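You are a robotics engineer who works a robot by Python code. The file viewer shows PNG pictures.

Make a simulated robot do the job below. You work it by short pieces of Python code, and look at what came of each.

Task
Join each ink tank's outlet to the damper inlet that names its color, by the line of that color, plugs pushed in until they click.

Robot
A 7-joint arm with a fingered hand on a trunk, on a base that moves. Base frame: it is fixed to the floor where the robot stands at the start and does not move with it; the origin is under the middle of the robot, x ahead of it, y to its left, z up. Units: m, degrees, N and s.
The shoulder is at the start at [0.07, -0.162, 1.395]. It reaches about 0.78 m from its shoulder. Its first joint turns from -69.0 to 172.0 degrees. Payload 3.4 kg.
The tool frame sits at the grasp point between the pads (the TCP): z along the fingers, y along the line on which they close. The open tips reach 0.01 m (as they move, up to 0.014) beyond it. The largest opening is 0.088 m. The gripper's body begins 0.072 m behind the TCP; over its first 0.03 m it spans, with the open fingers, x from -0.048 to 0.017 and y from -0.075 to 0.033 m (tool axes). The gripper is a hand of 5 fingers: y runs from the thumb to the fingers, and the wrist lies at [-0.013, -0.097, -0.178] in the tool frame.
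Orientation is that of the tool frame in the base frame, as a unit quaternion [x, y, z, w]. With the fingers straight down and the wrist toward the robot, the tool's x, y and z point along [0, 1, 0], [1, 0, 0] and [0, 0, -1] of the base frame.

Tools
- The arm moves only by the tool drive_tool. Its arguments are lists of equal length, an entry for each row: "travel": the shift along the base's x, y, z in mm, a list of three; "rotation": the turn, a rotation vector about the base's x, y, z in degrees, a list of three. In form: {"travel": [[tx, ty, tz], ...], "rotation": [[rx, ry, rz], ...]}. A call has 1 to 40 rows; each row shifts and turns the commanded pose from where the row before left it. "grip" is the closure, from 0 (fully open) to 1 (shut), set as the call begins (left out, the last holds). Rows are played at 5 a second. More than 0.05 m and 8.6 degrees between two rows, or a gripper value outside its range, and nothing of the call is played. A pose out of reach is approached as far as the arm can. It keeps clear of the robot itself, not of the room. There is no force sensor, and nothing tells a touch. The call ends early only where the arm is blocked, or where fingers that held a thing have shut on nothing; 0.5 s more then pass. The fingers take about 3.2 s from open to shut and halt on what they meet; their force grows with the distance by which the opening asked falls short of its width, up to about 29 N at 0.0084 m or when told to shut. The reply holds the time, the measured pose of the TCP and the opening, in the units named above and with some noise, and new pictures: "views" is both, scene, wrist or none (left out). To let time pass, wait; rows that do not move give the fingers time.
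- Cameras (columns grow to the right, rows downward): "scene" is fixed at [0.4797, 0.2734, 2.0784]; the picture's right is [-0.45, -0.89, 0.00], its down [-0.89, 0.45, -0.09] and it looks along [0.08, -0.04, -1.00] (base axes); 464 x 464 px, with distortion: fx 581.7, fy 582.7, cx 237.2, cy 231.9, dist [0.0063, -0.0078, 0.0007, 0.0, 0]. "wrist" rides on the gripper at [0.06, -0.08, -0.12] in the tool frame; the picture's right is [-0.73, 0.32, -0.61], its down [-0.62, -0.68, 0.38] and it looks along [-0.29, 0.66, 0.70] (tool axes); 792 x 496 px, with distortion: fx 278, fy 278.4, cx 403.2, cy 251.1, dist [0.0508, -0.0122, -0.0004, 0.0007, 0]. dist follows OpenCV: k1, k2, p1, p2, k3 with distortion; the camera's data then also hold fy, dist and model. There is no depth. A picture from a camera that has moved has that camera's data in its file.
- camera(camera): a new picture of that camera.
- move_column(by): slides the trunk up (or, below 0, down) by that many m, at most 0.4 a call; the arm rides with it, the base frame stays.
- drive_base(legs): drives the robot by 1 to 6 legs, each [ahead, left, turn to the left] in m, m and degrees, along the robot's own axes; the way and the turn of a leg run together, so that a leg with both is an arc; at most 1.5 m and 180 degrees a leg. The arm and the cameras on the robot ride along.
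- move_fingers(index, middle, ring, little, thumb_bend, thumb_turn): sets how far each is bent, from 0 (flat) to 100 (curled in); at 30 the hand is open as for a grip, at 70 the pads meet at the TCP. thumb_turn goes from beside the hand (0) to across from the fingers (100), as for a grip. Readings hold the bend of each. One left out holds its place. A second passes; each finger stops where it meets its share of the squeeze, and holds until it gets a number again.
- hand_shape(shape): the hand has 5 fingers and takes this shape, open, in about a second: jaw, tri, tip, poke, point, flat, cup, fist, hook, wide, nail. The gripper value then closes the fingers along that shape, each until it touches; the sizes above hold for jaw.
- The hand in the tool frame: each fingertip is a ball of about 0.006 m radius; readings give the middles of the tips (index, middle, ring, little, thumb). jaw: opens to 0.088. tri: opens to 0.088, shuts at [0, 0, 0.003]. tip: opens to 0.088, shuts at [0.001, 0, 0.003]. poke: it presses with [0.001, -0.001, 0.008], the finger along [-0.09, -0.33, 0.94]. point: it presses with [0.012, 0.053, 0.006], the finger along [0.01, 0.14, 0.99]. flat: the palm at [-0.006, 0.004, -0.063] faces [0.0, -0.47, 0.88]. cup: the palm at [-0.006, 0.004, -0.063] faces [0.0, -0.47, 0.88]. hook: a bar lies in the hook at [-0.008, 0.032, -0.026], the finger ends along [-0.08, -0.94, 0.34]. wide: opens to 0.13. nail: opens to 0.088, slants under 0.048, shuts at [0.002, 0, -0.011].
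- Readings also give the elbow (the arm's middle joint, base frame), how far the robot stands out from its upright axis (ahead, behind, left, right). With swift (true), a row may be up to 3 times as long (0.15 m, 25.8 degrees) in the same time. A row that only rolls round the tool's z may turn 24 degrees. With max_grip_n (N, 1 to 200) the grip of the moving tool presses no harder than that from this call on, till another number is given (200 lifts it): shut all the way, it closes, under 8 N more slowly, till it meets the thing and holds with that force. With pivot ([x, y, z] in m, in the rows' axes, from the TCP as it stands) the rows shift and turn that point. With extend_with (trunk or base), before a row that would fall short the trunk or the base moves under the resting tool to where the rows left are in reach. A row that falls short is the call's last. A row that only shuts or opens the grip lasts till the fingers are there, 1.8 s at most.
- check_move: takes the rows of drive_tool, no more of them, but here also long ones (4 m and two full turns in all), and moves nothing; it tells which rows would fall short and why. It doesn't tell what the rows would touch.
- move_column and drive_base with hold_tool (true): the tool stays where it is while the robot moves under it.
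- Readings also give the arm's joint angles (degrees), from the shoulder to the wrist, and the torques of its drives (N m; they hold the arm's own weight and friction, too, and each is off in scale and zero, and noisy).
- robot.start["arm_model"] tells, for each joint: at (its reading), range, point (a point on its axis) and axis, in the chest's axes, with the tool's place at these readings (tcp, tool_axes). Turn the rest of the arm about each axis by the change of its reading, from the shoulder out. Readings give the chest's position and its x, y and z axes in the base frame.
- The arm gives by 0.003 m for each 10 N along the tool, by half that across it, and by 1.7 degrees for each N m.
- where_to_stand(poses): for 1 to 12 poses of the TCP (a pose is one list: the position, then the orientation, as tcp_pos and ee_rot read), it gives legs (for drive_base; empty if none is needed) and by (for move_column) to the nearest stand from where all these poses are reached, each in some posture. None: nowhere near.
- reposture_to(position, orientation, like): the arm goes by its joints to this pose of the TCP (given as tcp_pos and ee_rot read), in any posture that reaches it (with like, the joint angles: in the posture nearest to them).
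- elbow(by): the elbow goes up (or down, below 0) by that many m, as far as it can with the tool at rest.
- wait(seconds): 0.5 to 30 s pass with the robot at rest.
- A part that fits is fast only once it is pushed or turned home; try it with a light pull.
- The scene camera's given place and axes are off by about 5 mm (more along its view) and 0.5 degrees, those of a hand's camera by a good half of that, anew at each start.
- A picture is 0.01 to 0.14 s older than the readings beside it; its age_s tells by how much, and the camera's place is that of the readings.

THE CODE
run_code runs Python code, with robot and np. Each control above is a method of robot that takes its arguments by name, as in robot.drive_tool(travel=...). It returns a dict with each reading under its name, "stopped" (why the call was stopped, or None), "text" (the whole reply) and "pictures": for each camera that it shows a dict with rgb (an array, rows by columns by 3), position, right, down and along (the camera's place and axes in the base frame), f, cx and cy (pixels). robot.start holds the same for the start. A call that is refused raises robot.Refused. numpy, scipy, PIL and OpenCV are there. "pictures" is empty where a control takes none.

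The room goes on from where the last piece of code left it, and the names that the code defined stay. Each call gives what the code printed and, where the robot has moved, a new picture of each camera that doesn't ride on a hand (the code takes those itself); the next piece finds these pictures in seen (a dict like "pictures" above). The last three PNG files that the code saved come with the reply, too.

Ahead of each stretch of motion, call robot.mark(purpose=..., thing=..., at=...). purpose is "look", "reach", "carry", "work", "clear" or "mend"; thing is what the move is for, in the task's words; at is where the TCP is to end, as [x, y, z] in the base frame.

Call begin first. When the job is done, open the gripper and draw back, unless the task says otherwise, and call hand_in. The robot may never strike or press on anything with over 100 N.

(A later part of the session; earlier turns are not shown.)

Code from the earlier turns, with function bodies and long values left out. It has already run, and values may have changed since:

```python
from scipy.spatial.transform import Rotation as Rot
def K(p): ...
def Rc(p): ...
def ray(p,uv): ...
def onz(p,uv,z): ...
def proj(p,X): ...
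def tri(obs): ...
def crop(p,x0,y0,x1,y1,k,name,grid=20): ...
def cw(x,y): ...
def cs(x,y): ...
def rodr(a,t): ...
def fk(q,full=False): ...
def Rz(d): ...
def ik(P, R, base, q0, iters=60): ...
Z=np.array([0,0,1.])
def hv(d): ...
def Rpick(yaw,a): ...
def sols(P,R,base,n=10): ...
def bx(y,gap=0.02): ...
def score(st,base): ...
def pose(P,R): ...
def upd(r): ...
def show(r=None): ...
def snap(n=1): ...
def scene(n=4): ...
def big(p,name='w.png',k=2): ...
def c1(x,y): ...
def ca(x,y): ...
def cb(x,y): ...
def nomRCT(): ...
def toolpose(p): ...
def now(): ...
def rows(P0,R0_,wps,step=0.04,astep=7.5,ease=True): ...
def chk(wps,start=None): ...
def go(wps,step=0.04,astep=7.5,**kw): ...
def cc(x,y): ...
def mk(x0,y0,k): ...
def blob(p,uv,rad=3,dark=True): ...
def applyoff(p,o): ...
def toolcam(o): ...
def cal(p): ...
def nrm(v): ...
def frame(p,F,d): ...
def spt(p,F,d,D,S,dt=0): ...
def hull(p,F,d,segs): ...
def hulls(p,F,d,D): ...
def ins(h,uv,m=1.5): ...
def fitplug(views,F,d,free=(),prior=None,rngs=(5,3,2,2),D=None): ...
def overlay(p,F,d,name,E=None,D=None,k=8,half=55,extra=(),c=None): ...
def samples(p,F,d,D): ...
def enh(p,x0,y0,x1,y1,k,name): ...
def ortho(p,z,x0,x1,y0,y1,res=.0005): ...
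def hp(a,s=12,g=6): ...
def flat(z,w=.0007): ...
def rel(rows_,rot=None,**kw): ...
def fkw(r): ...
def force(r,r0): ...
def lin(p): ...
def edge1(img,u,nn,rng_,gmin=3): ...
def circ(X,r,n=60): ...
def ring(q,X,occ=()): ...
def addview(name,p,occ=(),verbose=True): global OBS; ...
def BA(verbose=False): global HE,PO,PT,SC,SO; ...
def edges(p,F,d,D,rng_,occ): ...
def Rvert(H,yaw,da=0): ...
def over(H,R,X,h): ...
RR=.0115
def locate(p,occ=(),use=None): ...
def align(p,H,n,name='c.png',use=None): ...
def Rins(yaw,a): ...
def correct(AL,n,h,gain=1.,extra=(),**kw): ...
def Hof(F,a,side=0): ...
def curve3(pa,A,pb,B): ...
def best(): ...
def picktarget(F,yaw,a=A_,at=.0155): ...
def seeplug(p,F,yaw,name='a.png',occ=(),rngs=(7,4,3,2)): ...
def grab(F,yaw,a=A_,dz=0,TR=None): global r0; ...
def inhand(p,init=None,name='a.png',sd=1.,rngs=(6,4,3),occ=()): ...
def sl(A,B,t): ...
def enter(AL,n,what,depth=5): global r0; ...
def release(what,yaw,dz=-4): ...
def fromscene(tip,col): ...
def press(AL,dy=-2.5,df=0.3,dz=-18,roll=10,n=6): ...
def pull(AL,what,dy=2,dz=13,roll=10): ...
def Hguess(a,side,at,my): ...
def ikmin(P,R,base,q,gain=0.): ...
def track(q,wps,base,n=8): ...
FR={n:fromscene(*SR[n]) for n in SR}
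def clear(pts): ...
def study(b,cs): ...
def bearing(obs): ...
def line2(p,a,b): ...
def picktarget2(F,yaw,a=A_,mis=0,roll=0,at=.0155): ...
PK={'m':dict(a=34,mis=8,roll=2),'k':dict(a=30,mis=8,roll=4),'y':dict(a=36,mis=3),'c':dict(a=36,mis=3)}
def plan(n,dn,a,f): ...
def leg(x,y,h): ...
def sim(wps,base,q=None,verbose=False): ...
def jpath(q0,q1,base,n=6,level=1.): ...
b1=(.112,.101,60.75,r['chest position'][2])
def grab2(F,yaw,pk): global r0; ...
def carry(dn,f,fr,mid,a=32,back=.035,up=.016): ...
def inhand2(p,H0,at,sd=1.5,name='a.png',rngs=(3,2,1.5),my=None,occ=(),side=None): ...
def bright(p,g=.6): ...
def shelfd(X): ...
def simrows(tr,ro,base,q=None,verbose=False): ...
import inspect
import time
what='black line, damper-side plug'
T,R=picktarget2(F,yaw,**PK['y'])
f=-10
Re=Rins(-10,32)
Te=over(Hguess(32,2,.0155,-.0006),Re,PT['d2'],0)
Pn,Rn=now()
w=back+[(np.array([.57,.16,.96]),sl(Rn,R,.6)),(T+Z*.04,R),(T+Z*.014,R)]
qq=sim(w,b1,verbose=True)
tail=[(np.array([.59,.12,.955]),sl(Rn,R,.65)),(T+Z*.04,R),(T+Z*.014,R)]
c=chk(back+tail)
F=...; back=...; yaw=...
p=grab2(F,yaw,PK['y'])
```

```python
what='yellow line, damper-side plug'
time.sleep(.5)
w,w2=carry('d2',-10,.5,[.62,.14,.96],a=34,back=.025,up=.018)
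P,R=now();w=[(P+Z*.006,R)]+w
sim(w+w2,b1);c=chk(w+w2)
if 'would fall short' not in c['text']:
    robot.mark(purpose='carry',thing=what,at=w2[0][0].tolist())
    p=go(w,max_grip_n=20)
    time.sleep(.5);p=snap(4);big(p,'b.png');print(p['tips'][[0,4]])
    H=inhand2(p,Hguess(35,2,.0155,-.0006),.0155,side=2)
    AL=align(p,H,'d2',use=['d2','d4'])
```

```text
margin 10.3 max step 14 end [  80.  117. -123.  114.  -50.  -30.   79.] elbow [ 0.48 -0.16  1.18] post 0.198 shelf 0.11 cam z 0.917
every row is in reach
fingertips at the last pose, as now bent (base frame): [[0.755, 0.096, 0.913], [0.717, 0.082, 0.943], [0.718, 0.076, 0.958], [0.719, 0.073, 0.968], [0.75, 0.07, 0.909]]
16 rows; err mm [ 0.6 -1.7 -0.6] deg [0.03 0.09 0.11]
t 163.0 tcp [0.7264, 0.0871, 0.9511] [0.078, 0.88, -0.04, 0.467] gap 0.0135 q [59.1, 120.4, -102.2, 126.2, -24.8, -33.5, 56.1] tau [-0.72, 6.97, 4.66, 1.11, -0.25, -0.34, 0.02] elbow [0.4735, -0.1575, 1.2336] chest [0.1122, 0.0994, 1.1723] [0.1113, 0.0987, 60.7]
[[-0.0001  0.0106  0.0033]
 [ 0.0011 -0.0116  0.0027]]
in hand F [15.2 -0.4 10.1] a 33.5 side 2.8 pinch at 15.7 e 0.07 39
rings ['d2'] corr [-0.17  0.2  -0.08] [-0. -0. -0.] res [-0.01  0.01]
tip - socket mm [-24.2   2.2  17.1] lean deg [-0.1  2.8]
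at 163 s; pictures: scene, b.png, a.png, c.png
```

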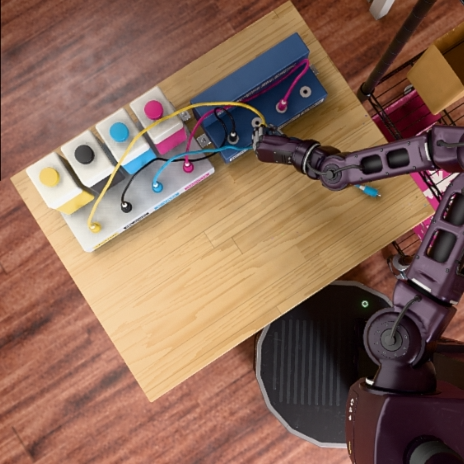

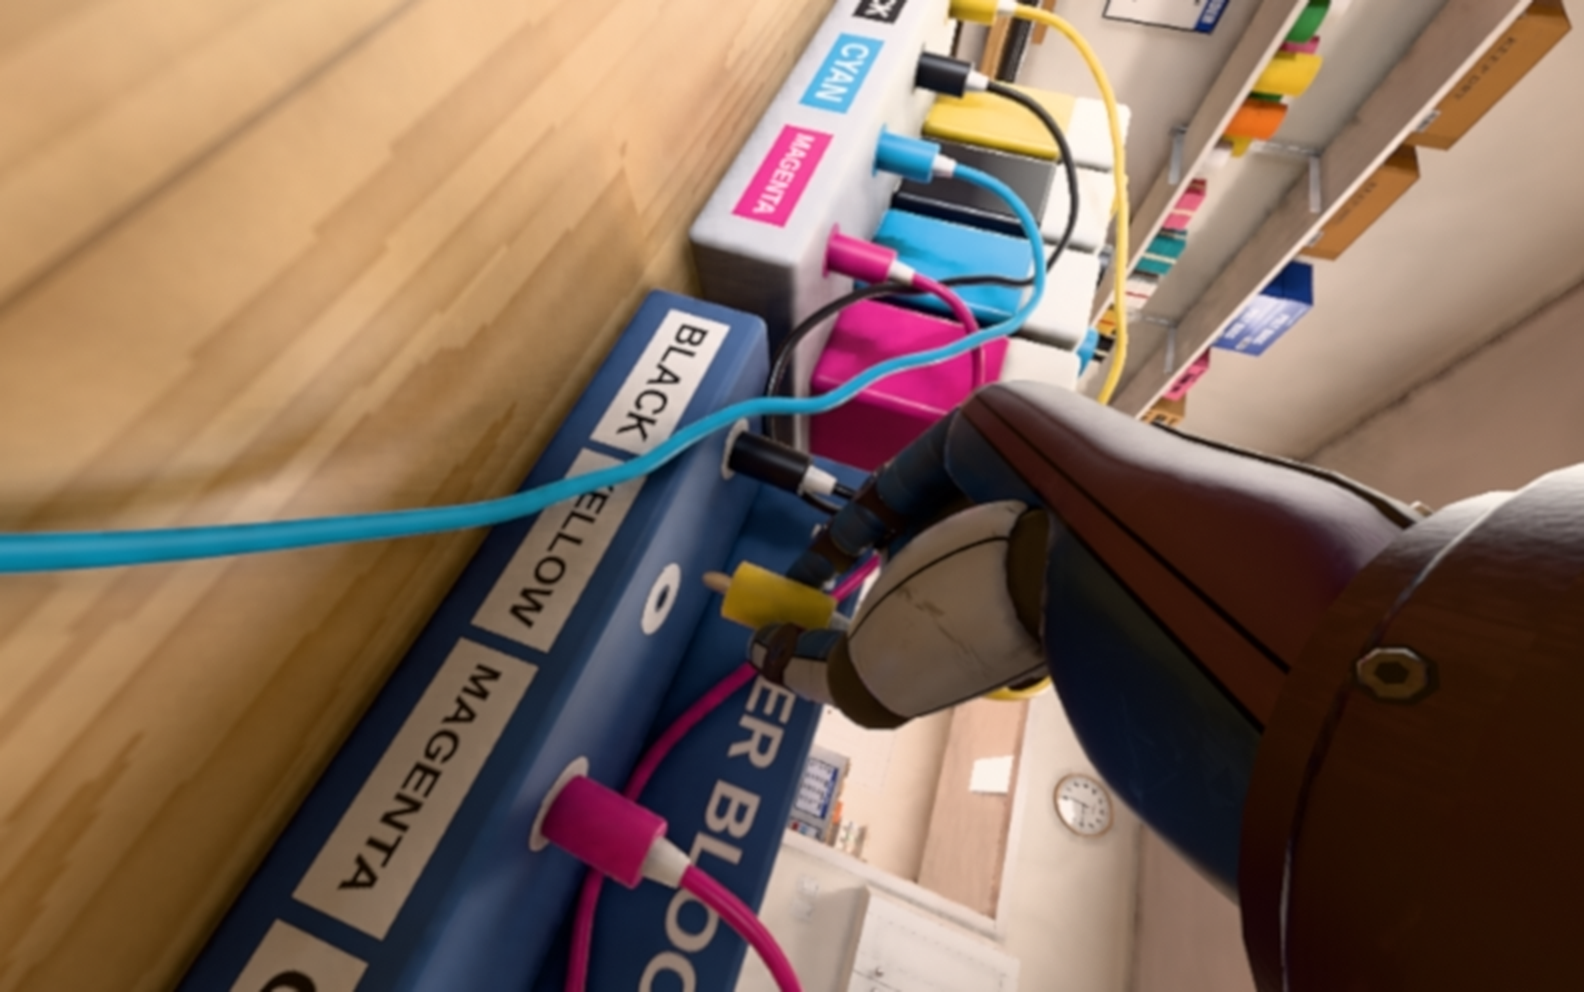

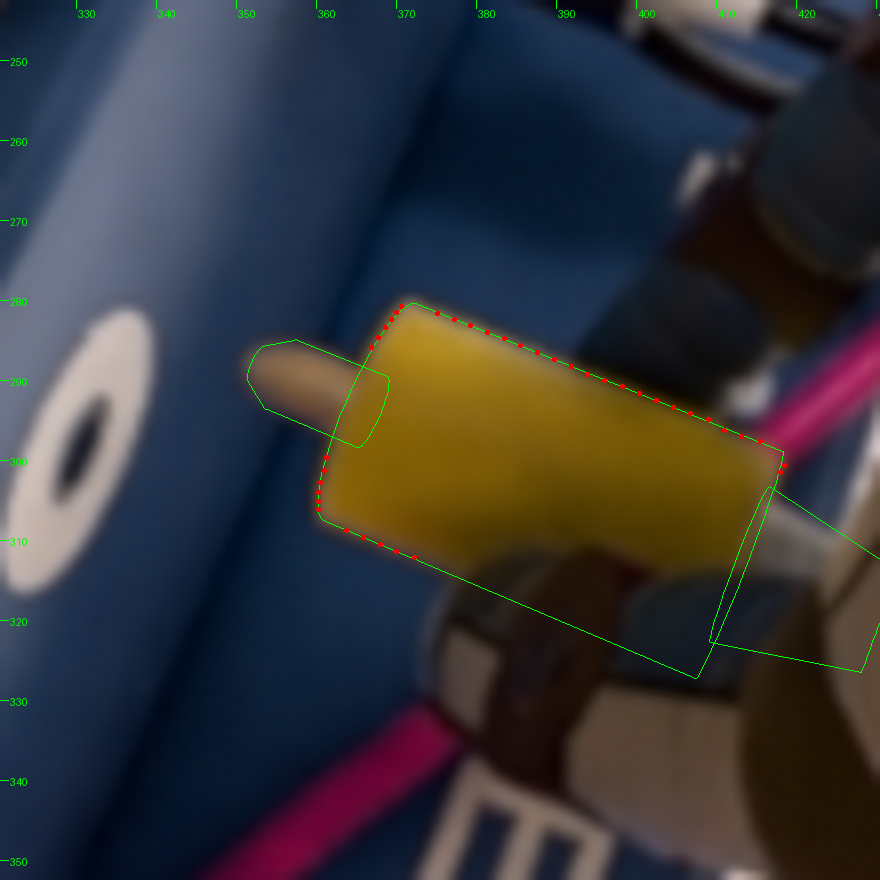

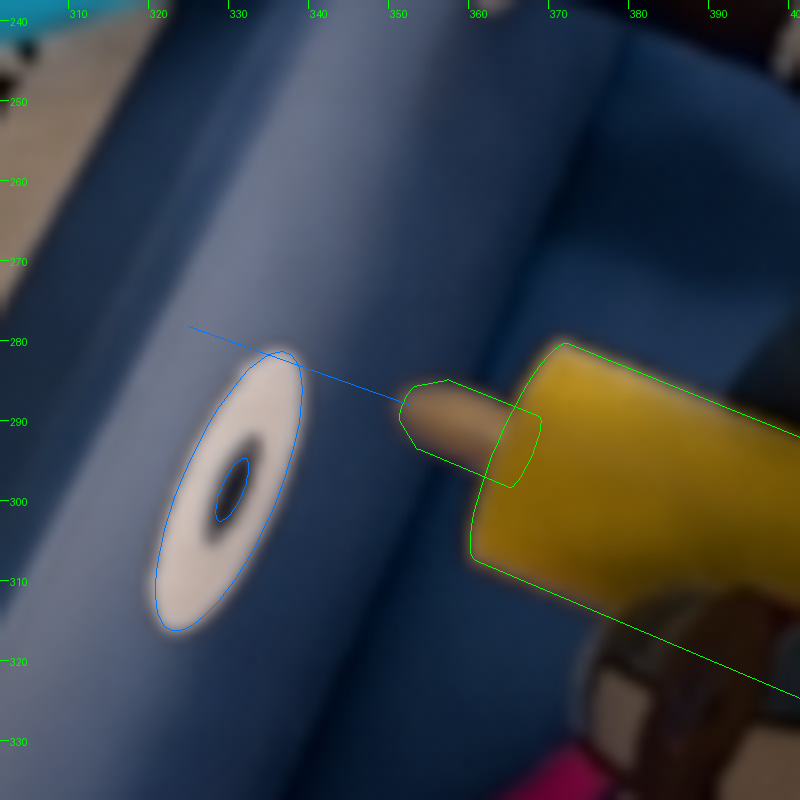

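```python
R=Rvert(Hguess(33,1.5,.0155,-.001),-10);T=over(H,R,PT['d2'],.0045)+(toolpose(p)[0]-AL[0])
p=go([(T,R)],step=.014)
time.sleep(.5);p=snap(4)
H=inhand2(p,H,.0157,side=2.5)
AL=align(p,H,'d2',use=['d2','d4']);big(p,'b.png')
```

```text
2 rows; err mm [ 0.3 -0.2  0.3] deg [ 0.24 -0.04  0.02]
t 164.2 tcp [0.7498, 0.0847, 0.9381] [0.069, 0.876, -0.052, 0.475] gap 0.0135 q [59.8, 116.8, -103.1, 120.1, -25.9, -31.9, 56.6] tau [-0.36, 7.67, 4.63, 1.03, -0.22, -0.37, 0.03] elbow [0.4868, -0.1477, 1.2238] chest [0.1123, 0.0995, 1.1723] [0.1113, 0.0987, 60.7]
in hand F [14.9 -0.3 10.5] a 34.7 side 2.8 pinch at 15.7 e 0.05 39
rings ['d2'] corr [-0.62 -0.36 -0.07] [ 0.01 -0.01  0.  ] res [-0.02 -0.01]
tip - socket mm [0.7 0.2 4.2] lean deg [1.9 1.2]
at 164 s; pictures: scene, a.png, c.png, b.png
```

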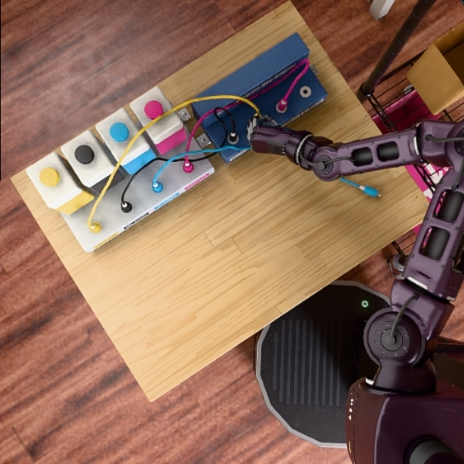

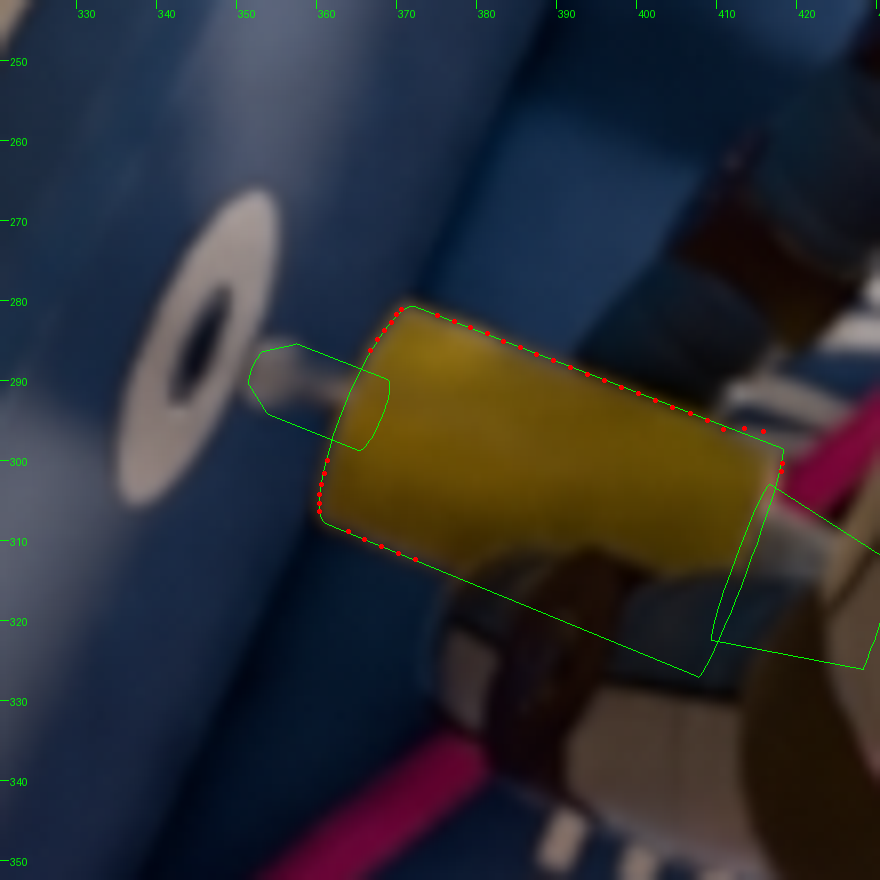

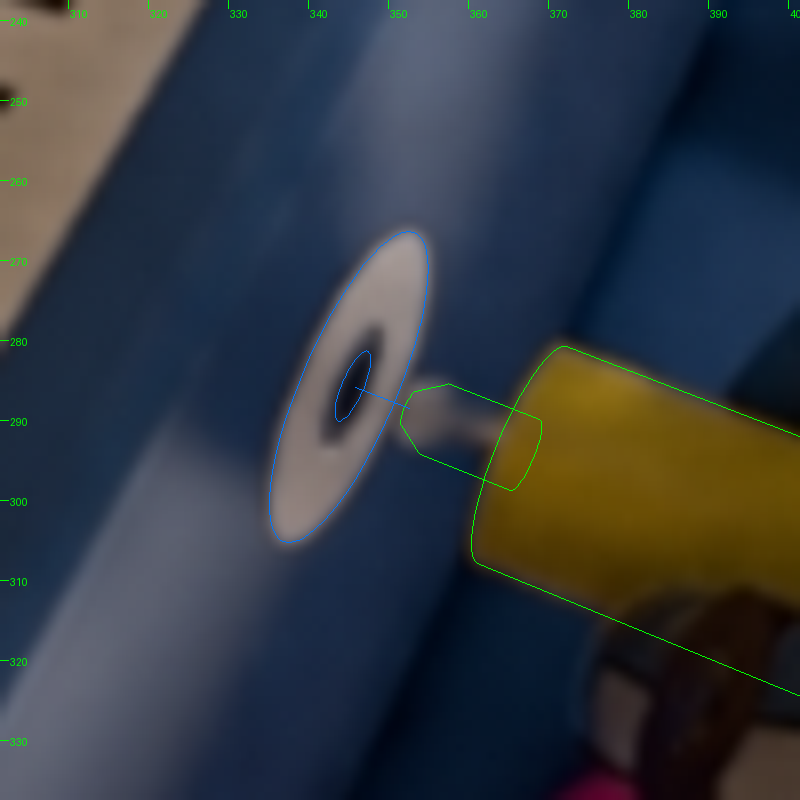

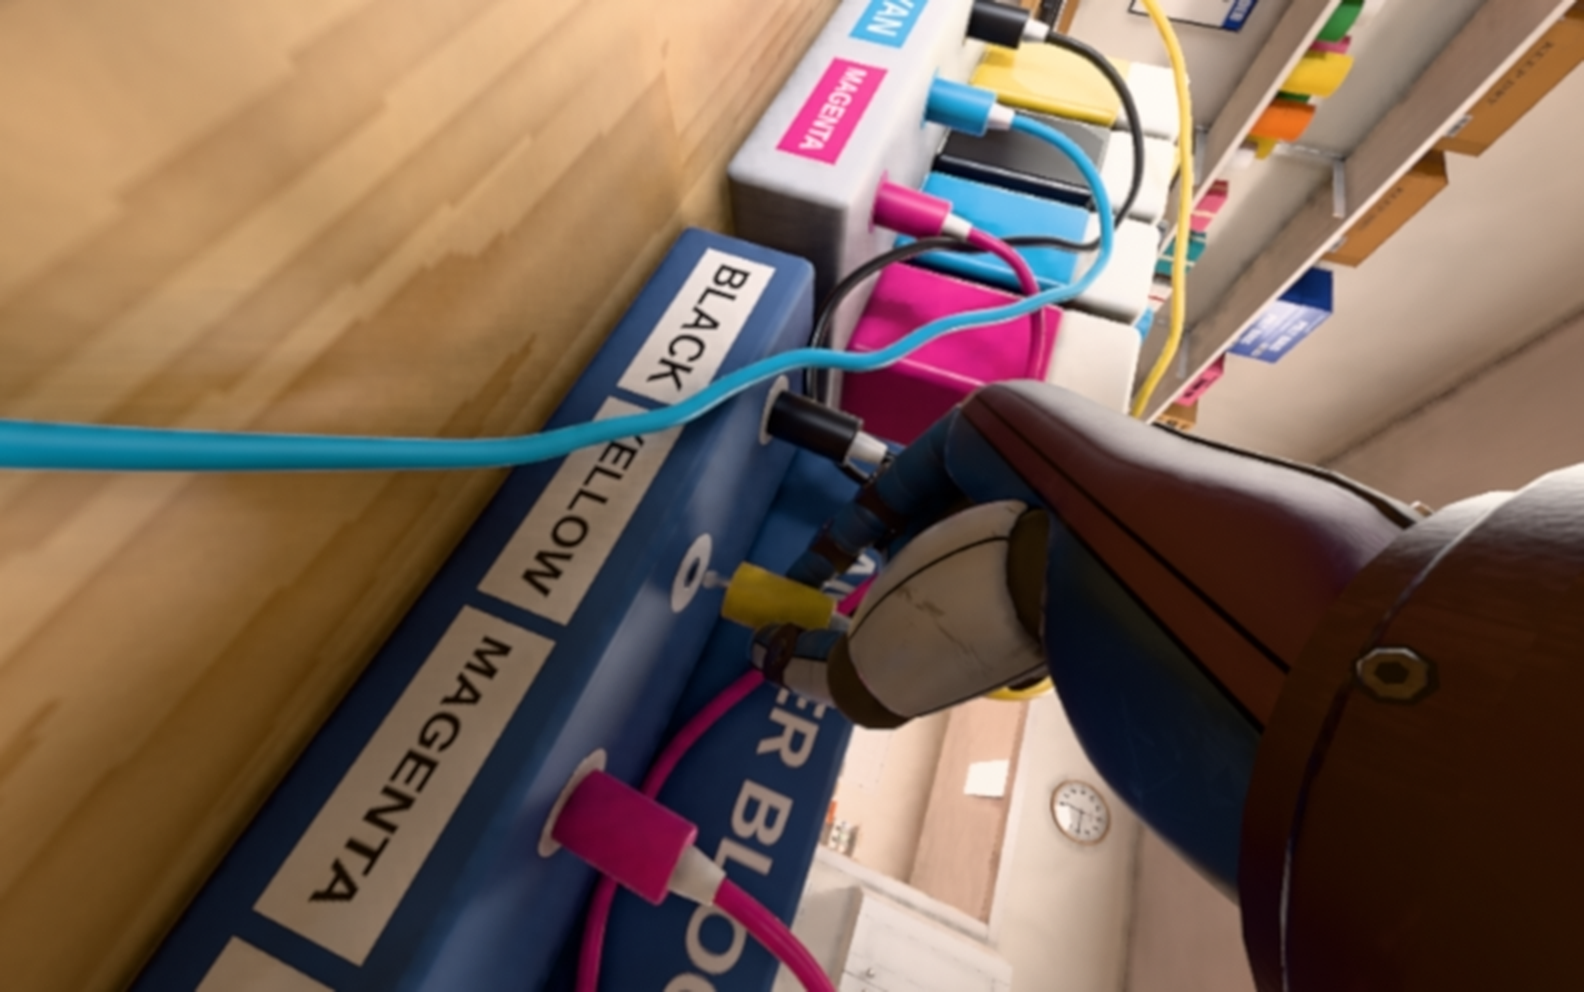

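```python
p=enter(AL,'d2',what)
time.sleep(.4);p=snap(4);crop(bright(p),320,240,440,360,8,'a.png',10)
```

```text
t 165.5 tcp [0.7498, 0.0866, 0.9302] [0.072, 0.876, -0.051, 0.475] gap 0.0142 q [60.8, 115.8, -105.1, 119.5, -27.6, -32.8, 57.7] tau [-0.3, 6.41, 3.2, 0.43, -0.02, 0.07, 0.12] elbow [0.4903, -0.1445, 1.2184] chest [0.1117, 0.0997, 1.1723] [0.1113, 0.0987, 60.7]
cam tcp [0.7505 0.0862 0.9307] fk [0.7472 0.088  0.9332] tips [-0.0001, 0.0106, 0.0033] [0.0004, -0.0117, 0.0017] [66.0, 100.0, 100.0, 100.0, 64.0, 100.0]
force [-3.6617 -1.577   6.0613]
at 166 s; pictures: scene, a.png
```

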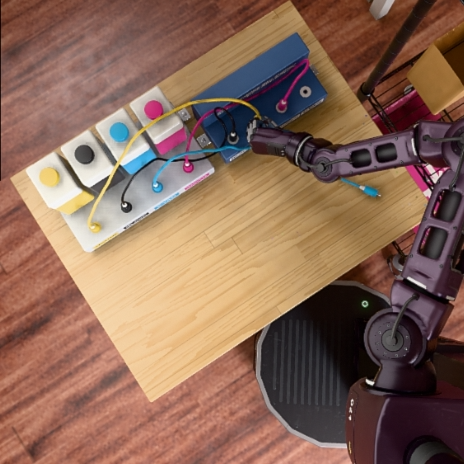

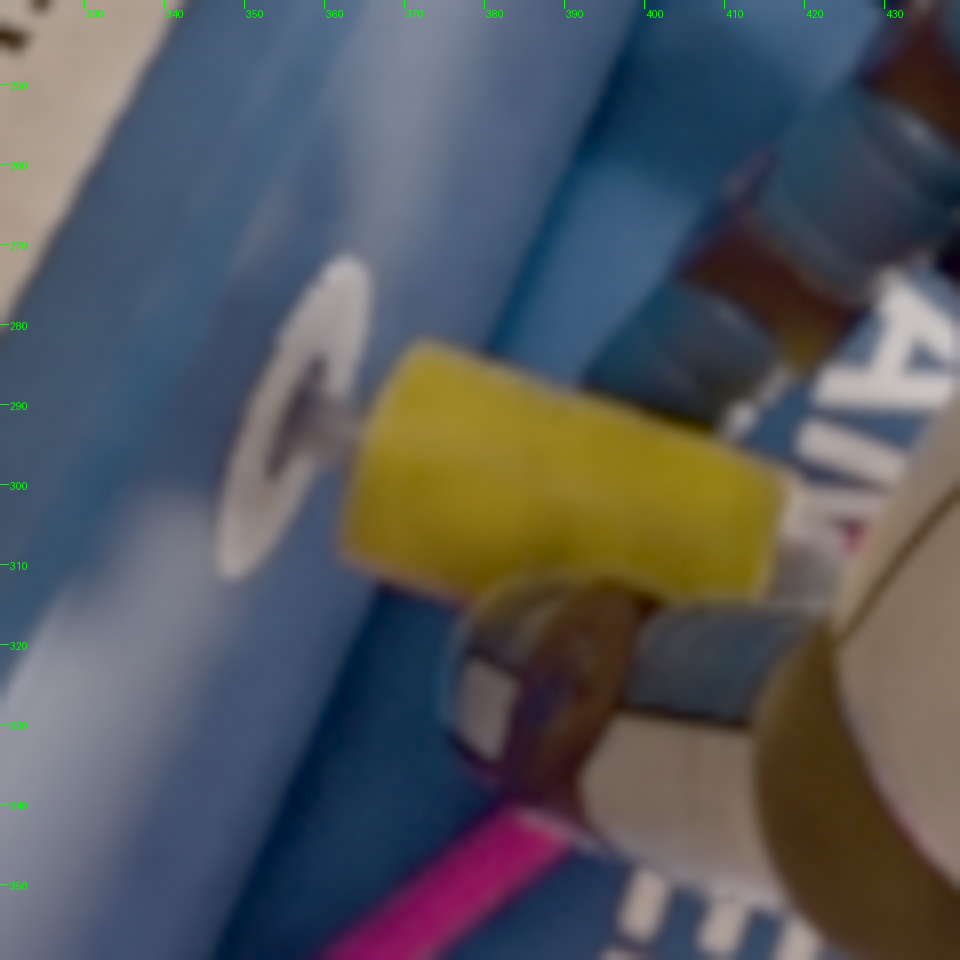

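```python
H2=inhand2(p,H,.0152,side=0,sd=4,name='b.png')
A2=align(p,H2,'d2',use=['d2','d4'])
p=press(AL,dy=-3.0,df=.5,dz=-18.5,roll=9)
crop(bright(p),320,240,440,360,8,'a.png',10)
```

```text
in hand F [14.5 -1.1 10.1] a 32.0 side -0.9 pinch at 15.0 e 0.10 38
rings ['d2'] corr [ 0.18 -0.92  0.15] [0.02 0.   0.  ] res [ 0.01 -0.03]
tip - socket mm [-0.7 -0.5 -2.2] lean deg [-1.2 -1.9]
t 167.3 tcp [0.7489, 0.0834, 0.9184] [0.109, 0.868, 0.019, 0.484] gap 0.0131 q [75.5, 116.5, -120.4, 115.5, -47.0, -33.1, 74.7] tau [-3.42, 2.88, -1.6, -0.57, 0.99, 1.5, 0.23] elbow [0.4803, -0.1563, 1.1861] chest [0.1079, 0.0995, 1.1733] [0.1113, 0.0987, 60.7]
cam tcp [0.7484 0.0847 0.918 ] fk [0.7489 0.0854 0.9191] tips [0.0005, 0.0124, 0.0032] [-0.0056, -0.0086, 0.0004] [64.0, 100.0, 100.0, 100.0, 64.0, 100.0]
force [-10.209   -3.9423  21.7581]
at 167 s; pictures: scene, b.png, c.png, a.png
```

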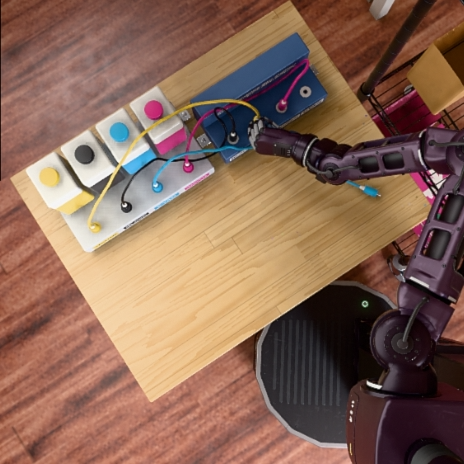

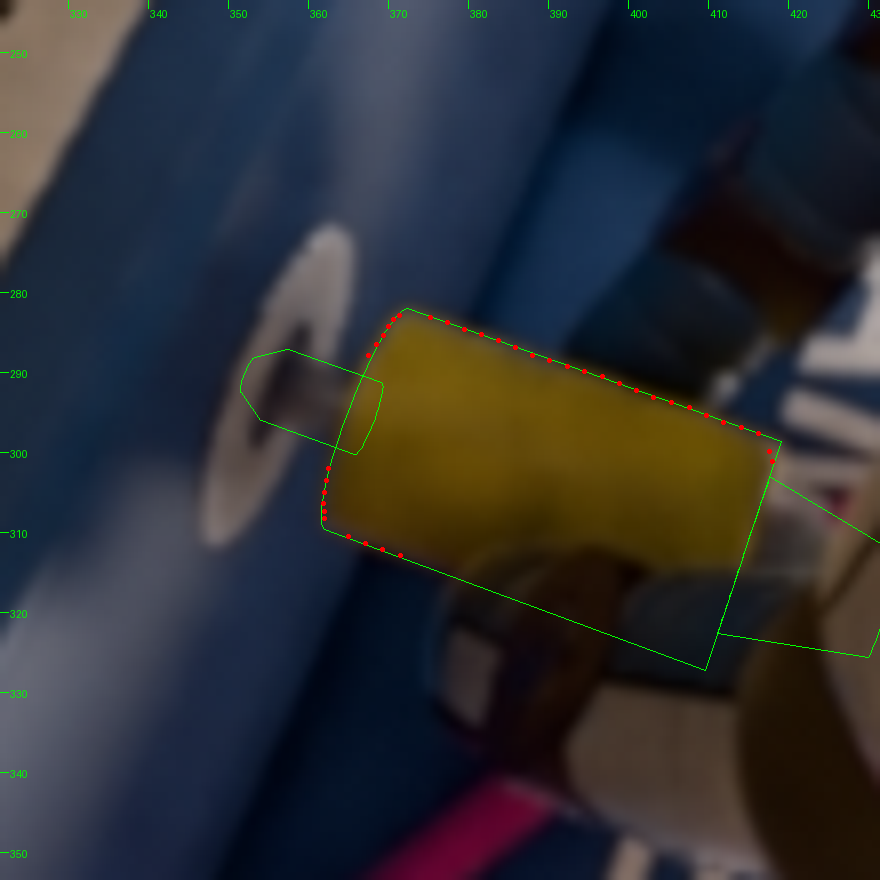

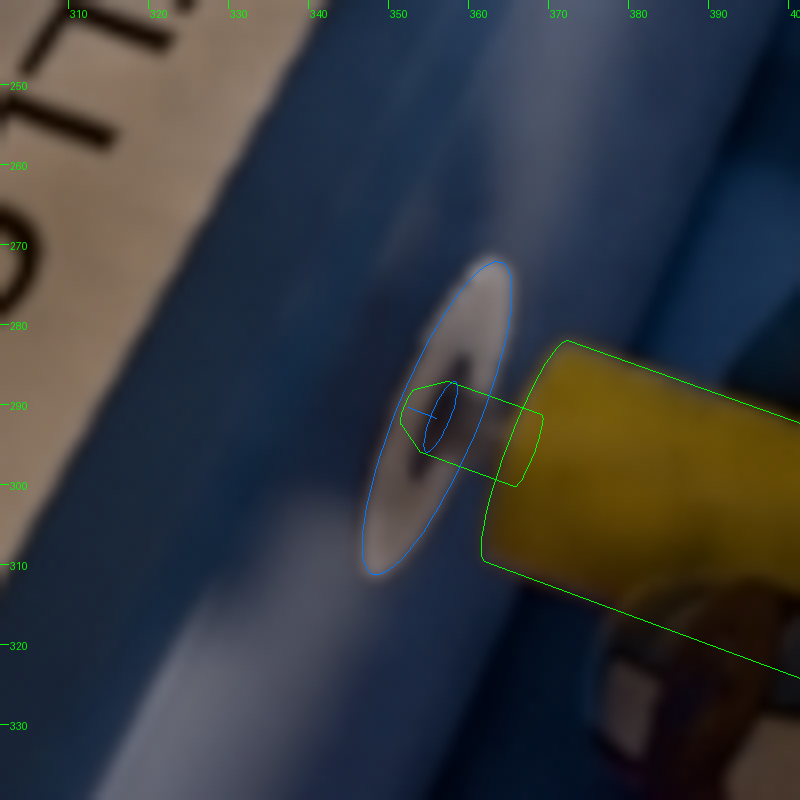

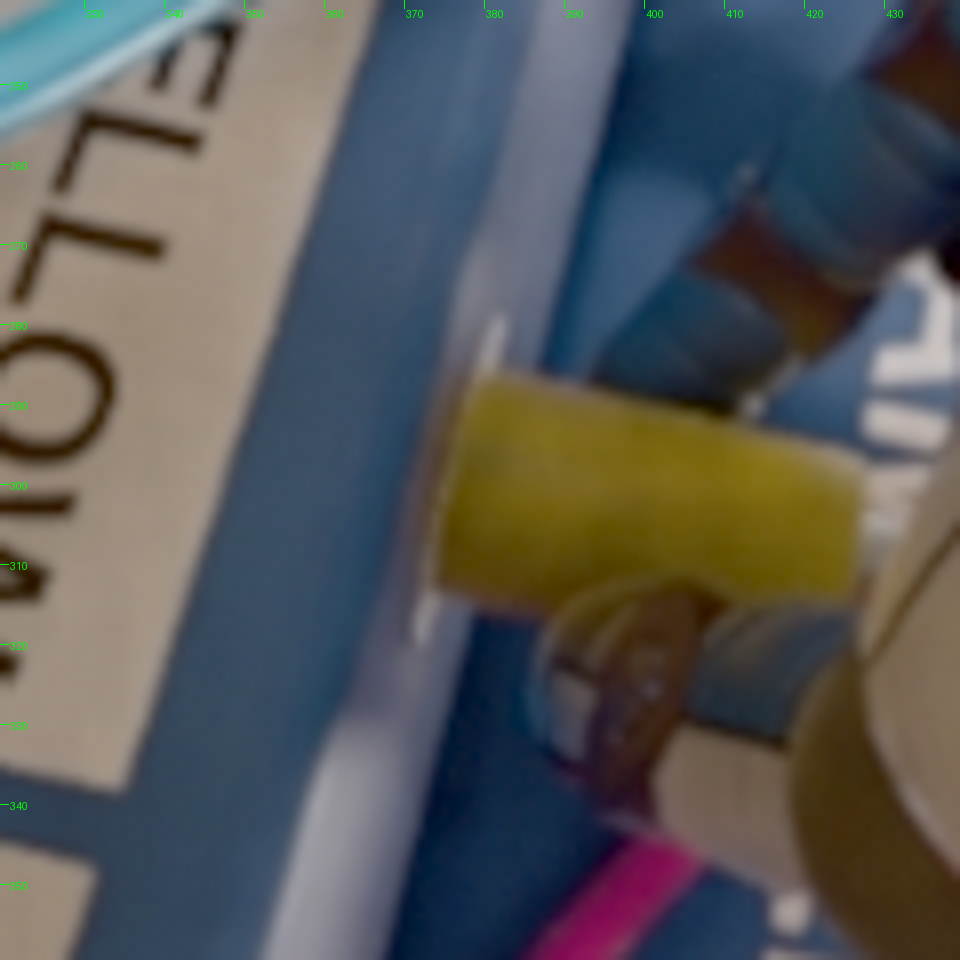

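```python
p=pull(AL,what,dy=1.5,dz=15,roll=7)
crop(bright(p),320,240,440,360,8,'b.png',10)
q=cal(p);overlay(q,PT['d2'],-Z,'a.png',extra=[circ(PT['d2'],RR)],c=proj(q,PT['d2']+Z*.012)[0],half=50)
s=scene(4);crop(s,330,165,400,215,12,'c.png',5)
```

```text
t 168.5 tcp [0.7494, 0.0848, 0.9232] [0.078, 0.875, -0.039, 0.476] gap 0.0132 q [64.5, 115.7, -109.2, 118.6, -31.9, -32.7, 61.1] tau [0.82, 8.64, 6.93, 0.08, -0.74, -1.45, -0.09] elbow [0.4869, -0.1472, 1.2094] chest [0.1142, 0.1005, 1.1726] [0.1113, 0.0987, 60.7]
cam tcp [0.7501 0.0849 0.9243] fk [0.7468 0.0871 0.9274] tips [0.0022, 0.0115, 0.0031] [0.0003, -0.0101, 0.0005] [65.0, 100.0, 100.0, 100.0, 64.0, 100.0]
force [-2.5563  0.3371 -5.4855]
at 169 s; pictures: scene, b.png, a.png, c.png
```

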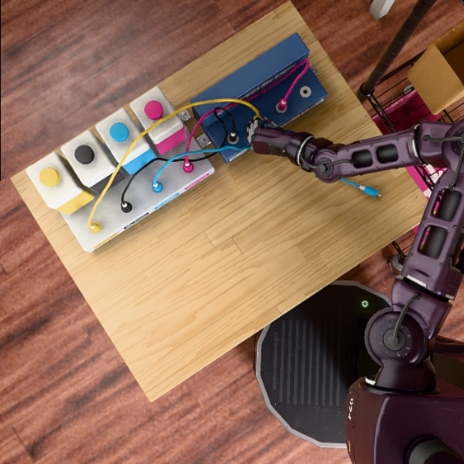

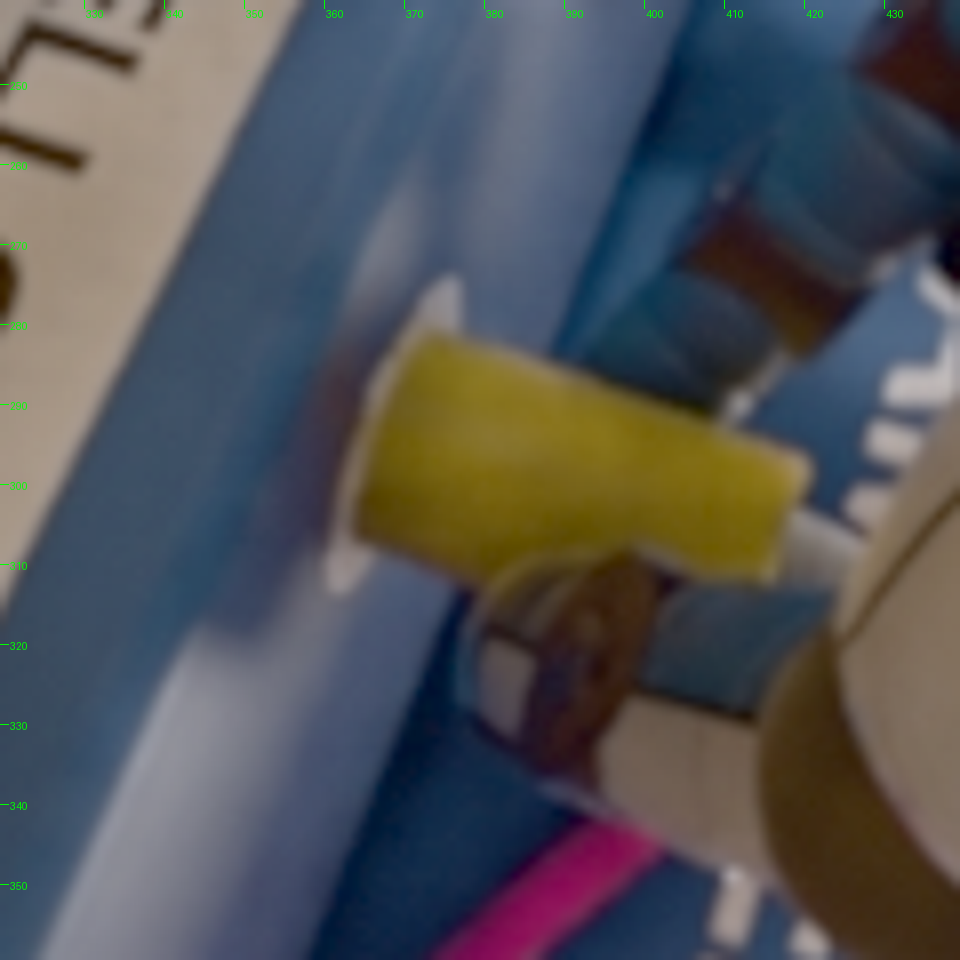

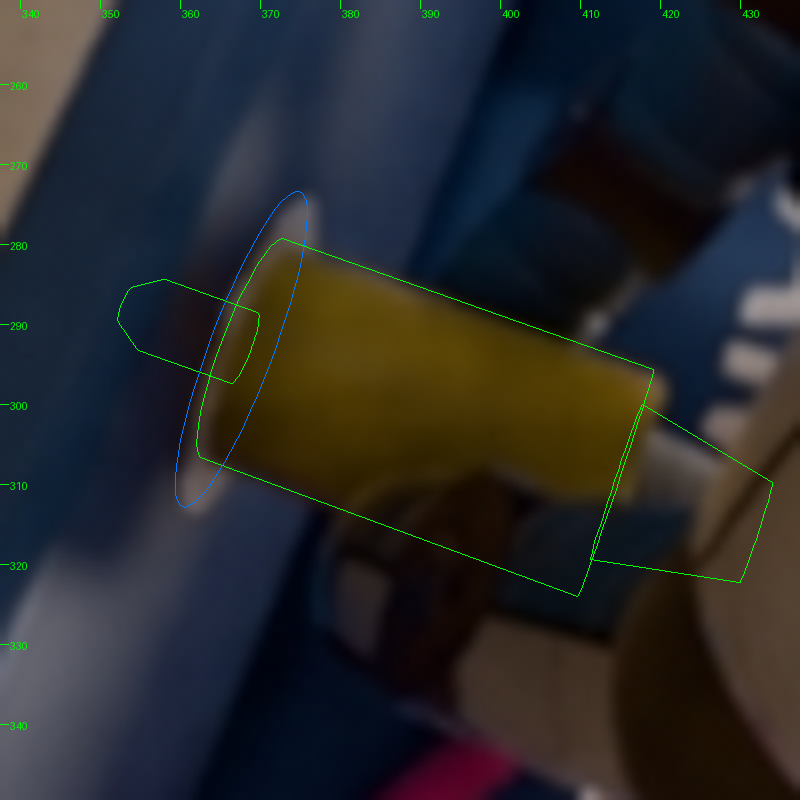

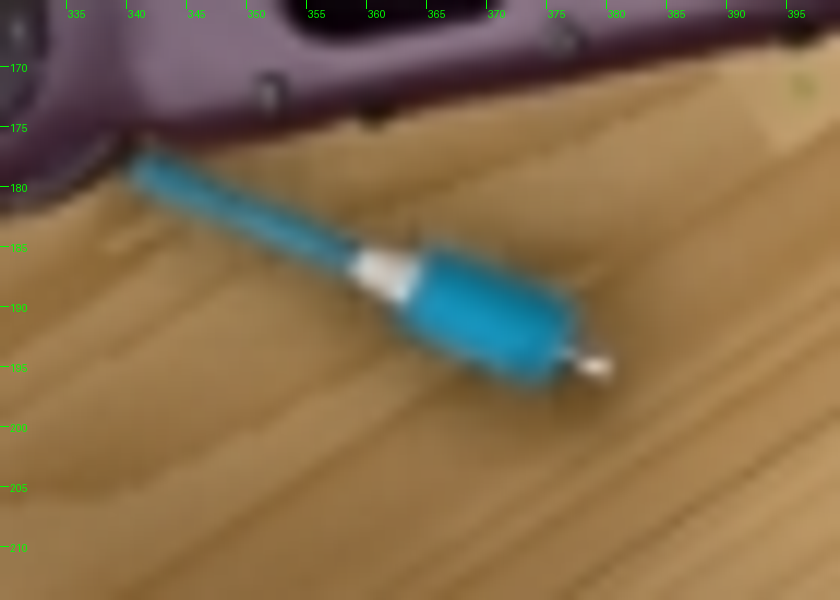

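```python
FR['c']=fromscene((379.8,195),(361.3,187.2));print(FR['c'])
Pn,Rn=now();f=-10
back=[(Pn-hv(f)*.03+Z*.002,Rn),(Pn-hv(f)*.07+Z*.03,Rn)]
import io,contextlib
for pk in [dict(a=36,mis=3),dict(a=34,mis=6,roll=1)]:
  T,R=picktarget2(*FR['c'],**pk)
  for mid,fr in [([.60,.06,.955],.65),([.60,.02,.955],.65),([.58,.08,.955],.75),([.62,.1,.955],.7)]:
    w=back+[(np.array(mid),sl(Rn,R,fr)),(T+Z*.04,R),(T+Z*.014,R)]
    print(pk,mid,fr);qq=sim(w,b1)
for f4 in (-10,-18,-25):
  Re=Rins(f4,33);Te=over(Hguess(33,2,.0155,-.0006),Re,PT['d4'],0)
  for mid,fr in [([.62,.0,.96],.5),([.64,.02,.96],.3),([.62,.05,.96],.5)]:
    print(f4,mid,fr);sim([(T+Z*.025,R),(np.array(mid),sl(R,Re,fr)),(Te-hv(f4)*.025+Z*.018,Re),(Te,Re),(Te-Z*.02,Rot.from_rotvec(hv(f4)*.16).as_matrix()@Re)],b1,qq)
```

```text
(array([ 0.5114, -0.0744,  0.8697]), np.float64(-140.01045928866444))
{'a': 36, 'mis': 3} [0.6, 0.06, 0.955] 0.65
margin 7.4 max step 11 end [ -8. 110. -72.  91. -17.  71.  54.] elbow [ 0.56 -0.04  1.25] post 0.154 shelf 0.097 cam z 0.941
{'a': 36, 'mis': 3} [0.6, 0.02, 0.955] 0.65
margin 7.5 max step 12 end [ -2. 109. -75.  91. -20.  72.  56.] elbow [ 0.55 -0.05  1.25] post 0.153 shelf 0.094 cam z 0.941
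{'a': 36, 'mis': 3} [0.58, 0.08, 0.955] 0.75
margin 7.0 max step 8 end [-12. 111. -70.  91. -15.  70.  52.] elbow [ 0.56 -0.04  1.25] post 0.154 shelf 0.097 cam z 0.941
{'a': 36, 'mis': 3} [0.62, 0.1, 0.955] 0.7
margin 7.9 max step 8 end [-14. 111. -69.  91. -14.  70.  51.] elbow [ 0.56 -0.03  1.25] post 0.154 shelf 0.1 cam z 0.941
{'a': 34, 'mis': 6, 'roll': 1} [0.6, 0.06, 0.955] 0.65
margin 7.4 max step 11 end [ -8. 112. -72.  94. -19.  68.  53.] elbow [ 0.55 -0.04  1.26] post 0.162 shelf 0.097 cam z 0.941
{'a': 34, 'mis': 6, 'roll': 1} [0.6, 0.02, 0.955] 0.65
margin 7.5 max step 11 end [ -2. 111. -75.  94. -22.  69.  56.] elbow [ 0.55 -0.05  1.26] post 0.161 shelf 0.094 cam z 0.941
{'a': 34, 'mis': 6, 'roll': 1} [0.58, 0.08, 0.955] 0.75
margin 7.0 max step 8 end [-12. 112. -69.  94. -17.  67.  51.] elbow [ 0.56 -0.03  1.26] post 0.162 shelf 0.097 cam z 0.941
{'a': 34, 'mis': 6, 'roll': 1} [0.62, 0.1, 0.955] 0.7
margin 7.9 max step 8 end [-14. 112. -69.  94. -16.  67.  50.] elbow [ 0.56 -0.03  1.26] post 0.162 shelf 0.1 cam z 0.941
-10 [0.62, 0.0, 0.96] 0.5
margin 8.4 max step 13 end [ 104.  139. -123.   99.    1.    8.   10.] elbow [ 0.38 -0.2   1.11] post 0.091 shelf 0.077 cam z 0.915
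-10 [0.64, 0.02, 0.96] 0.3
margin 8.3 max step 11 end [ 104.  139. -123.   99.   -1.    8.   12.] elbow [ 0.38 -0.2   1.11] post 0.089 shelf 0.083 cam z 0.915
-10 [0.62, 0.05, 0.96] 0.5
margin 8.0 max step 13 end [ 105.  139. -123.   99.   -6.    8.   17.] elbow [ 0.38 -0.2   1.1 ] post 0.092 shelf 0.08 cam z 0.915
-18 [0.62, 0.0, 0.96] 0.5
margin 7.1 max step 13 end [ 106.  140. -124.  104.  -12.   -5.   23.] elbow [ 0.37 -0.2   1.1 ] post 0.09 shelf 0.077 cam z 0.915
-18 [0.64, 0.02, 0.96] 0.3
margin 7.2 max step 11 end [ 106.  140. -124.  104.  -15.   -5.   27.] elbow [ 0.37 -0.2   1.1 ] post 0.09 shelf 0.083 cam z 0.915
-18 [0.62, 0.05, 0.96] 0.5
margin 7.5 max step 13 end [ 105.  140. -124.  104.  -20.   -5.   32.] elbow [ 0.37 -0.2   1.1 ] post 0.091 shelf 0.081 cam z 0.915
-25 [0.62, 0.0, 0.96] 0.5
margin 9.5 max step 12 end [ 104.  138. -126.  108.  -23.  -17.   39.] elbow [ 0.38 -0.2   1.11] post 0.099 shelf 0.079 cam z 0.915
-25 [0.64, 0.02, 0.96] 0.3
margin 10.4 max step 12 end [ 102.  137. -126.  108.  -27.  -18.   44.] elbow [ 0.39 -0.2   1.12] post 0.102 shelf 0.085 cam z 0.915
-25 [0.62, 0.05, 0.96] 0.5
margin 10.4 max step 13 end [  99.  135. -126.  108.  -32.  -19.   52.] elbow [ 0.39 -0.2   1.13] post 0.107 shelf 0.085 cam z 0.915
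at 169 s; pictures: none, as the robot has not moved
```

```python
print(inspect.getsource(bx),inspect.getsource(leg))
pk=dict(a=34,mis=6,roll=1);T,R=picktarget2(*FR['c'],**pk)
pre=back+[(np.array([.645,.085,.96]),sl(Rn,R,.2))]
q1=sim(pre,b1)
for y,h in [(.17,60.75),(.2,60.75),(.17,50),(.2,50),(.2,70),(.23,60.75)]:
    b=(min(bx(y,.012),.112),y,h,b1[3]);print('BASE',np.round(b,3))
    qq=sim([(np.array([.59,.06,.955]),sl(Rn,R,.7)),(T+Z*.04,R),(T+Z*.014,R),(T,R)],b,q1)
    for f4 in (-15,):
        Re=Rins(f4,33);Te=over(Hguess(33,2,.0155,-.0006),Re,PT['d4'],0)
        for mid,fr in [([.62,.0,.96],.5),([.64,.02,.96],.3)]:
            sim([(T+Z*.025,R),(np.array(mid),sl(R,Re,fr)),(Te-hv(f4)*.025+Z*.018,Re),(Te,Re),(Te-Z*.02,Rot.from_rotvec(hv(f4)*.16).as_matrix()@Re)],b,qq)
```

```text
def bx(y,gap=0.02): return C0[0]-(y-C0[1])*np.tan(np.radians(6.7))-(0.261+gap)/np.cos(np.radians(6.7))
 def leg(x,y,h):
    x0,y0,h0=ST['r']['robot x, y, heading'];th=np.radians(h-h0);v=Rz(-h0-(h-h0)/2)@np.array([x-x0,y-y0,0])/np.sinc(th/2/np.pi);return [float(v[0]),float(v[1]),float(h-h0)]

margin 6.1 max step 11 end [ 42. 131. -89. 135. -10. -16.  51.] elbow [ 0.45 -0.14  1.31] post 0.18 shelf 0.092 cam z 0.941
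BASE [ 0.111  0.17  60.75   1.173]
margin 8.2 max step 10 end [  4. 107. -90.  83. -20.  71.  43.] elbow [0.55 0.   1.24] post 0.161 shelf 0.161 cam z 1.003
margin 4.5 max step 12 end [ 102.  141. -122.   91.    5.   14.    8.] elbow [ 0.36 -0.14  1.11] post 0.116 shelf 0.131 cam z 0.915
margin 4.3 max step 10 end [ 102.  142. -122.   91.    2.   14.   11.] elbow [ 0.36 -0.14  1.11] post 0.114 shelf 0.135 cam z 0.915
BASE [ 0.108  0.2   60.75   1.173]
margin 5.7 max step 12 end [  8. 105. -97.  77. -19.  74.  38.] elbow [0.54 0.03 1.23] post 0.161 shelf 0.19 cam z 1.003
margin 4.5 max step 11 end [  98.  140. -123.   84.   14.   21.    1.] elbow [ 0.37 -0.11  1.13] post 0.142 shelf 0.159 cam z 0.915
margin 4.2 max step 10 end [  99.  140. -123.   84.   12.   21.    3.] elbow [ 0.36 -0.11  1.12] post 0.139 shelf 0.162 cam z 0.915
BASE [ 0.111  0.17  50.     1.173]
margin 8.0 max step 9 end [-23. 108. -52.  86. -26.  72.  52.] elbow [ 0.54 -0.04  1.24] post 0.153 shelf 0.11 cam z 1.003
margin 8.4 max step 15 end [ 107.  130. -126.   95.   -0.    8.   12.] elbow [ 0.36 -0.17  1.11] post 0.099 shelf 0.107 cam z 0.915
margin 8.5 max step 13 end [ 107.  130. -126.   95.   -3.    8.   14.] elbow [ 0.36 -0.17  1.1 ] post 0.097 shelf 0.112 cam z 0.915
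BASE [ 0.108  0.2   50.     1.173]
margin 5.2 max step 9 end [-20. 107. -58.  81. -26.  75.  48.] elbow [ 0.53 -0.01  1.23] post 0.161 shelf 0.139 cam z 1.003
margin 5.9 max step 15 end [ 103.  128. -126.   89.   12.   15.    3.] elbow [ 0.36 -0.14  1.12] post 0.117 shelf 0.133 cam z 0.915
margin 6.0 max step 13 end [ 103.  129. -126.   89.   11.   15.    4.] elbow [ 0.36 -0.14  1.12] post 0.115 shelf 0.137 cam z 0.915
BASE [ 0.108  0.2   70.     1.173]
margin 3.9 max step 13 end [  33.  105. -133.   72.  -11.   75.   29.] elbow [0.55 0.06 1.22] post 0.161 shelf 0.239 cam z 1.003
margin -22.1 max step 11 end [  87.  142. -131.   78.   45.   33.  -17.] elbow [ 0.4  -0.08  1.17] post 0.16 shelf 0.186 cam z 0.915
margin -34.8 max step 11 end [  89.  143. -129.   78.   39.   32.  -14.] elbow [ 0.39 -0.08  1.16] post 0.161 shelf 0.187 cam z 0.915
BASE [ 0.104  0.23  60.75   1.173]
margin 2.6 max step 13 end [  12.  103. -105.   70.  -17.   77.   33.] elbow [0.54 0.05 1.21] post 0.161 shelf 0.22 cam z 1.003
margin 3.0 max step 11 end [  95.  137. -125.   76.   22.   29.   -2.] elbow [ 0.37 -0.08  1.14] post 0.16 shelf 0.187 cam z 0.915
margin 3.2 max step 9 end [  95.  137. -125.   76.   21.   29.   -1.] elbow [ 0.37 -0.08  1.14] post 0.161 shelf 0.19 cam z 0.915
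at 169 s; pictures: none, as the robot has not moved
```

```python
q1=sim(back,b1);b2=(.108,.195,60.75,b1[3]);qx=q1
for t in np.linspace(0,1,11)[1:]:
    qx,e,pts=ikmin(back[-1][0],Rn,tuple(np.array(b1)*(1-t)+np.array(b2)*t),qx)
print(qx.round(),e,pts[3])
for mid,fr in [([.60,.04,.955],.6),([.60,.02,.955],.5),([.58,.0,.955],.7)]:
    qq=sim([(np.array(mid),sl(Rn,R,fr)),(T+Z*.04,R),(T+Z*.014,R),(T,R)],b2,qx)
back=release(what,-10)
p=go(back,step=.03);big(p,'b.png')
s=scene(4);crop(s,170,50,410,230,5,'c.png',20)
```

```text
margin 8.3 max step 9 end [  60.  122. -107.  136.  -27.  -42.   54.] elbow [ 0.46 -0.16  1.24] post 0.191 shelf 0.124 cam z 0.941
[  72.  138. -116.  127.  -48.  -20.   67.] 2.5671748746535763e-16 [ 0.3752 -0.1111  1.2288]
margin 1.5 max step 12 end [  27.  107. -107.   78.  -28.   76.   45.] elbow [ 0.53 -0.    1.23] post 0.159 shelf 0.155 cam z 0.969
margin 1.4 max step 13 end [  27.  107. -107.   78.  -28.   76.   45.] elbow [ 0.53 -0.    1.23] post 0.147 shelf 0.151 cam z 0.969
margin 1.5 max step 12 end [  26.  107. -107.   78.  -28.   76.   45.] elbow [0.53 0.   1.23] post 0.157 shelf 0.153 cam z 0.969
t 169.9 tcp [0.751, 0.0843, 0.9216] [0.079, 0.874, -0.038, 0.478] gap 0.0339 q [65.0, 115.4, -109.9, 118.1, -32.7, -32.8, 61.7] tau [-0.3, 6.44, 4.43, 0.93, -0.25, -0.3, 0.07] elbow [0.4903, -0.1424, 1.2098] chest [0.1127, 0.0999, 1.1721] [0.1113, 0.0987, 60.7]
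3 rows; err mm [-2.  -0.5 -1.8] deg [ 0.03  0.04 -0.03]
t 171.2 tcp [0.6803, 0.0956, 0.9514] [0.079, 0.875, -0.038, 0.477] gap 0.0334 q [59.9, 121.6, -106.8, 136.4, -27.1, -43.6, 54.0] tau [-0.43, 6.77, 3.9, 1.65, -0.34, -0.3, 0.06] elbow [0.4688, -0.1585, 1.2344] chest [0.1126, 0.0999, 1.1721] [0.1113, 0.0987, 60.7]
at 171 s; pictures: scene, b.png, c.png
```

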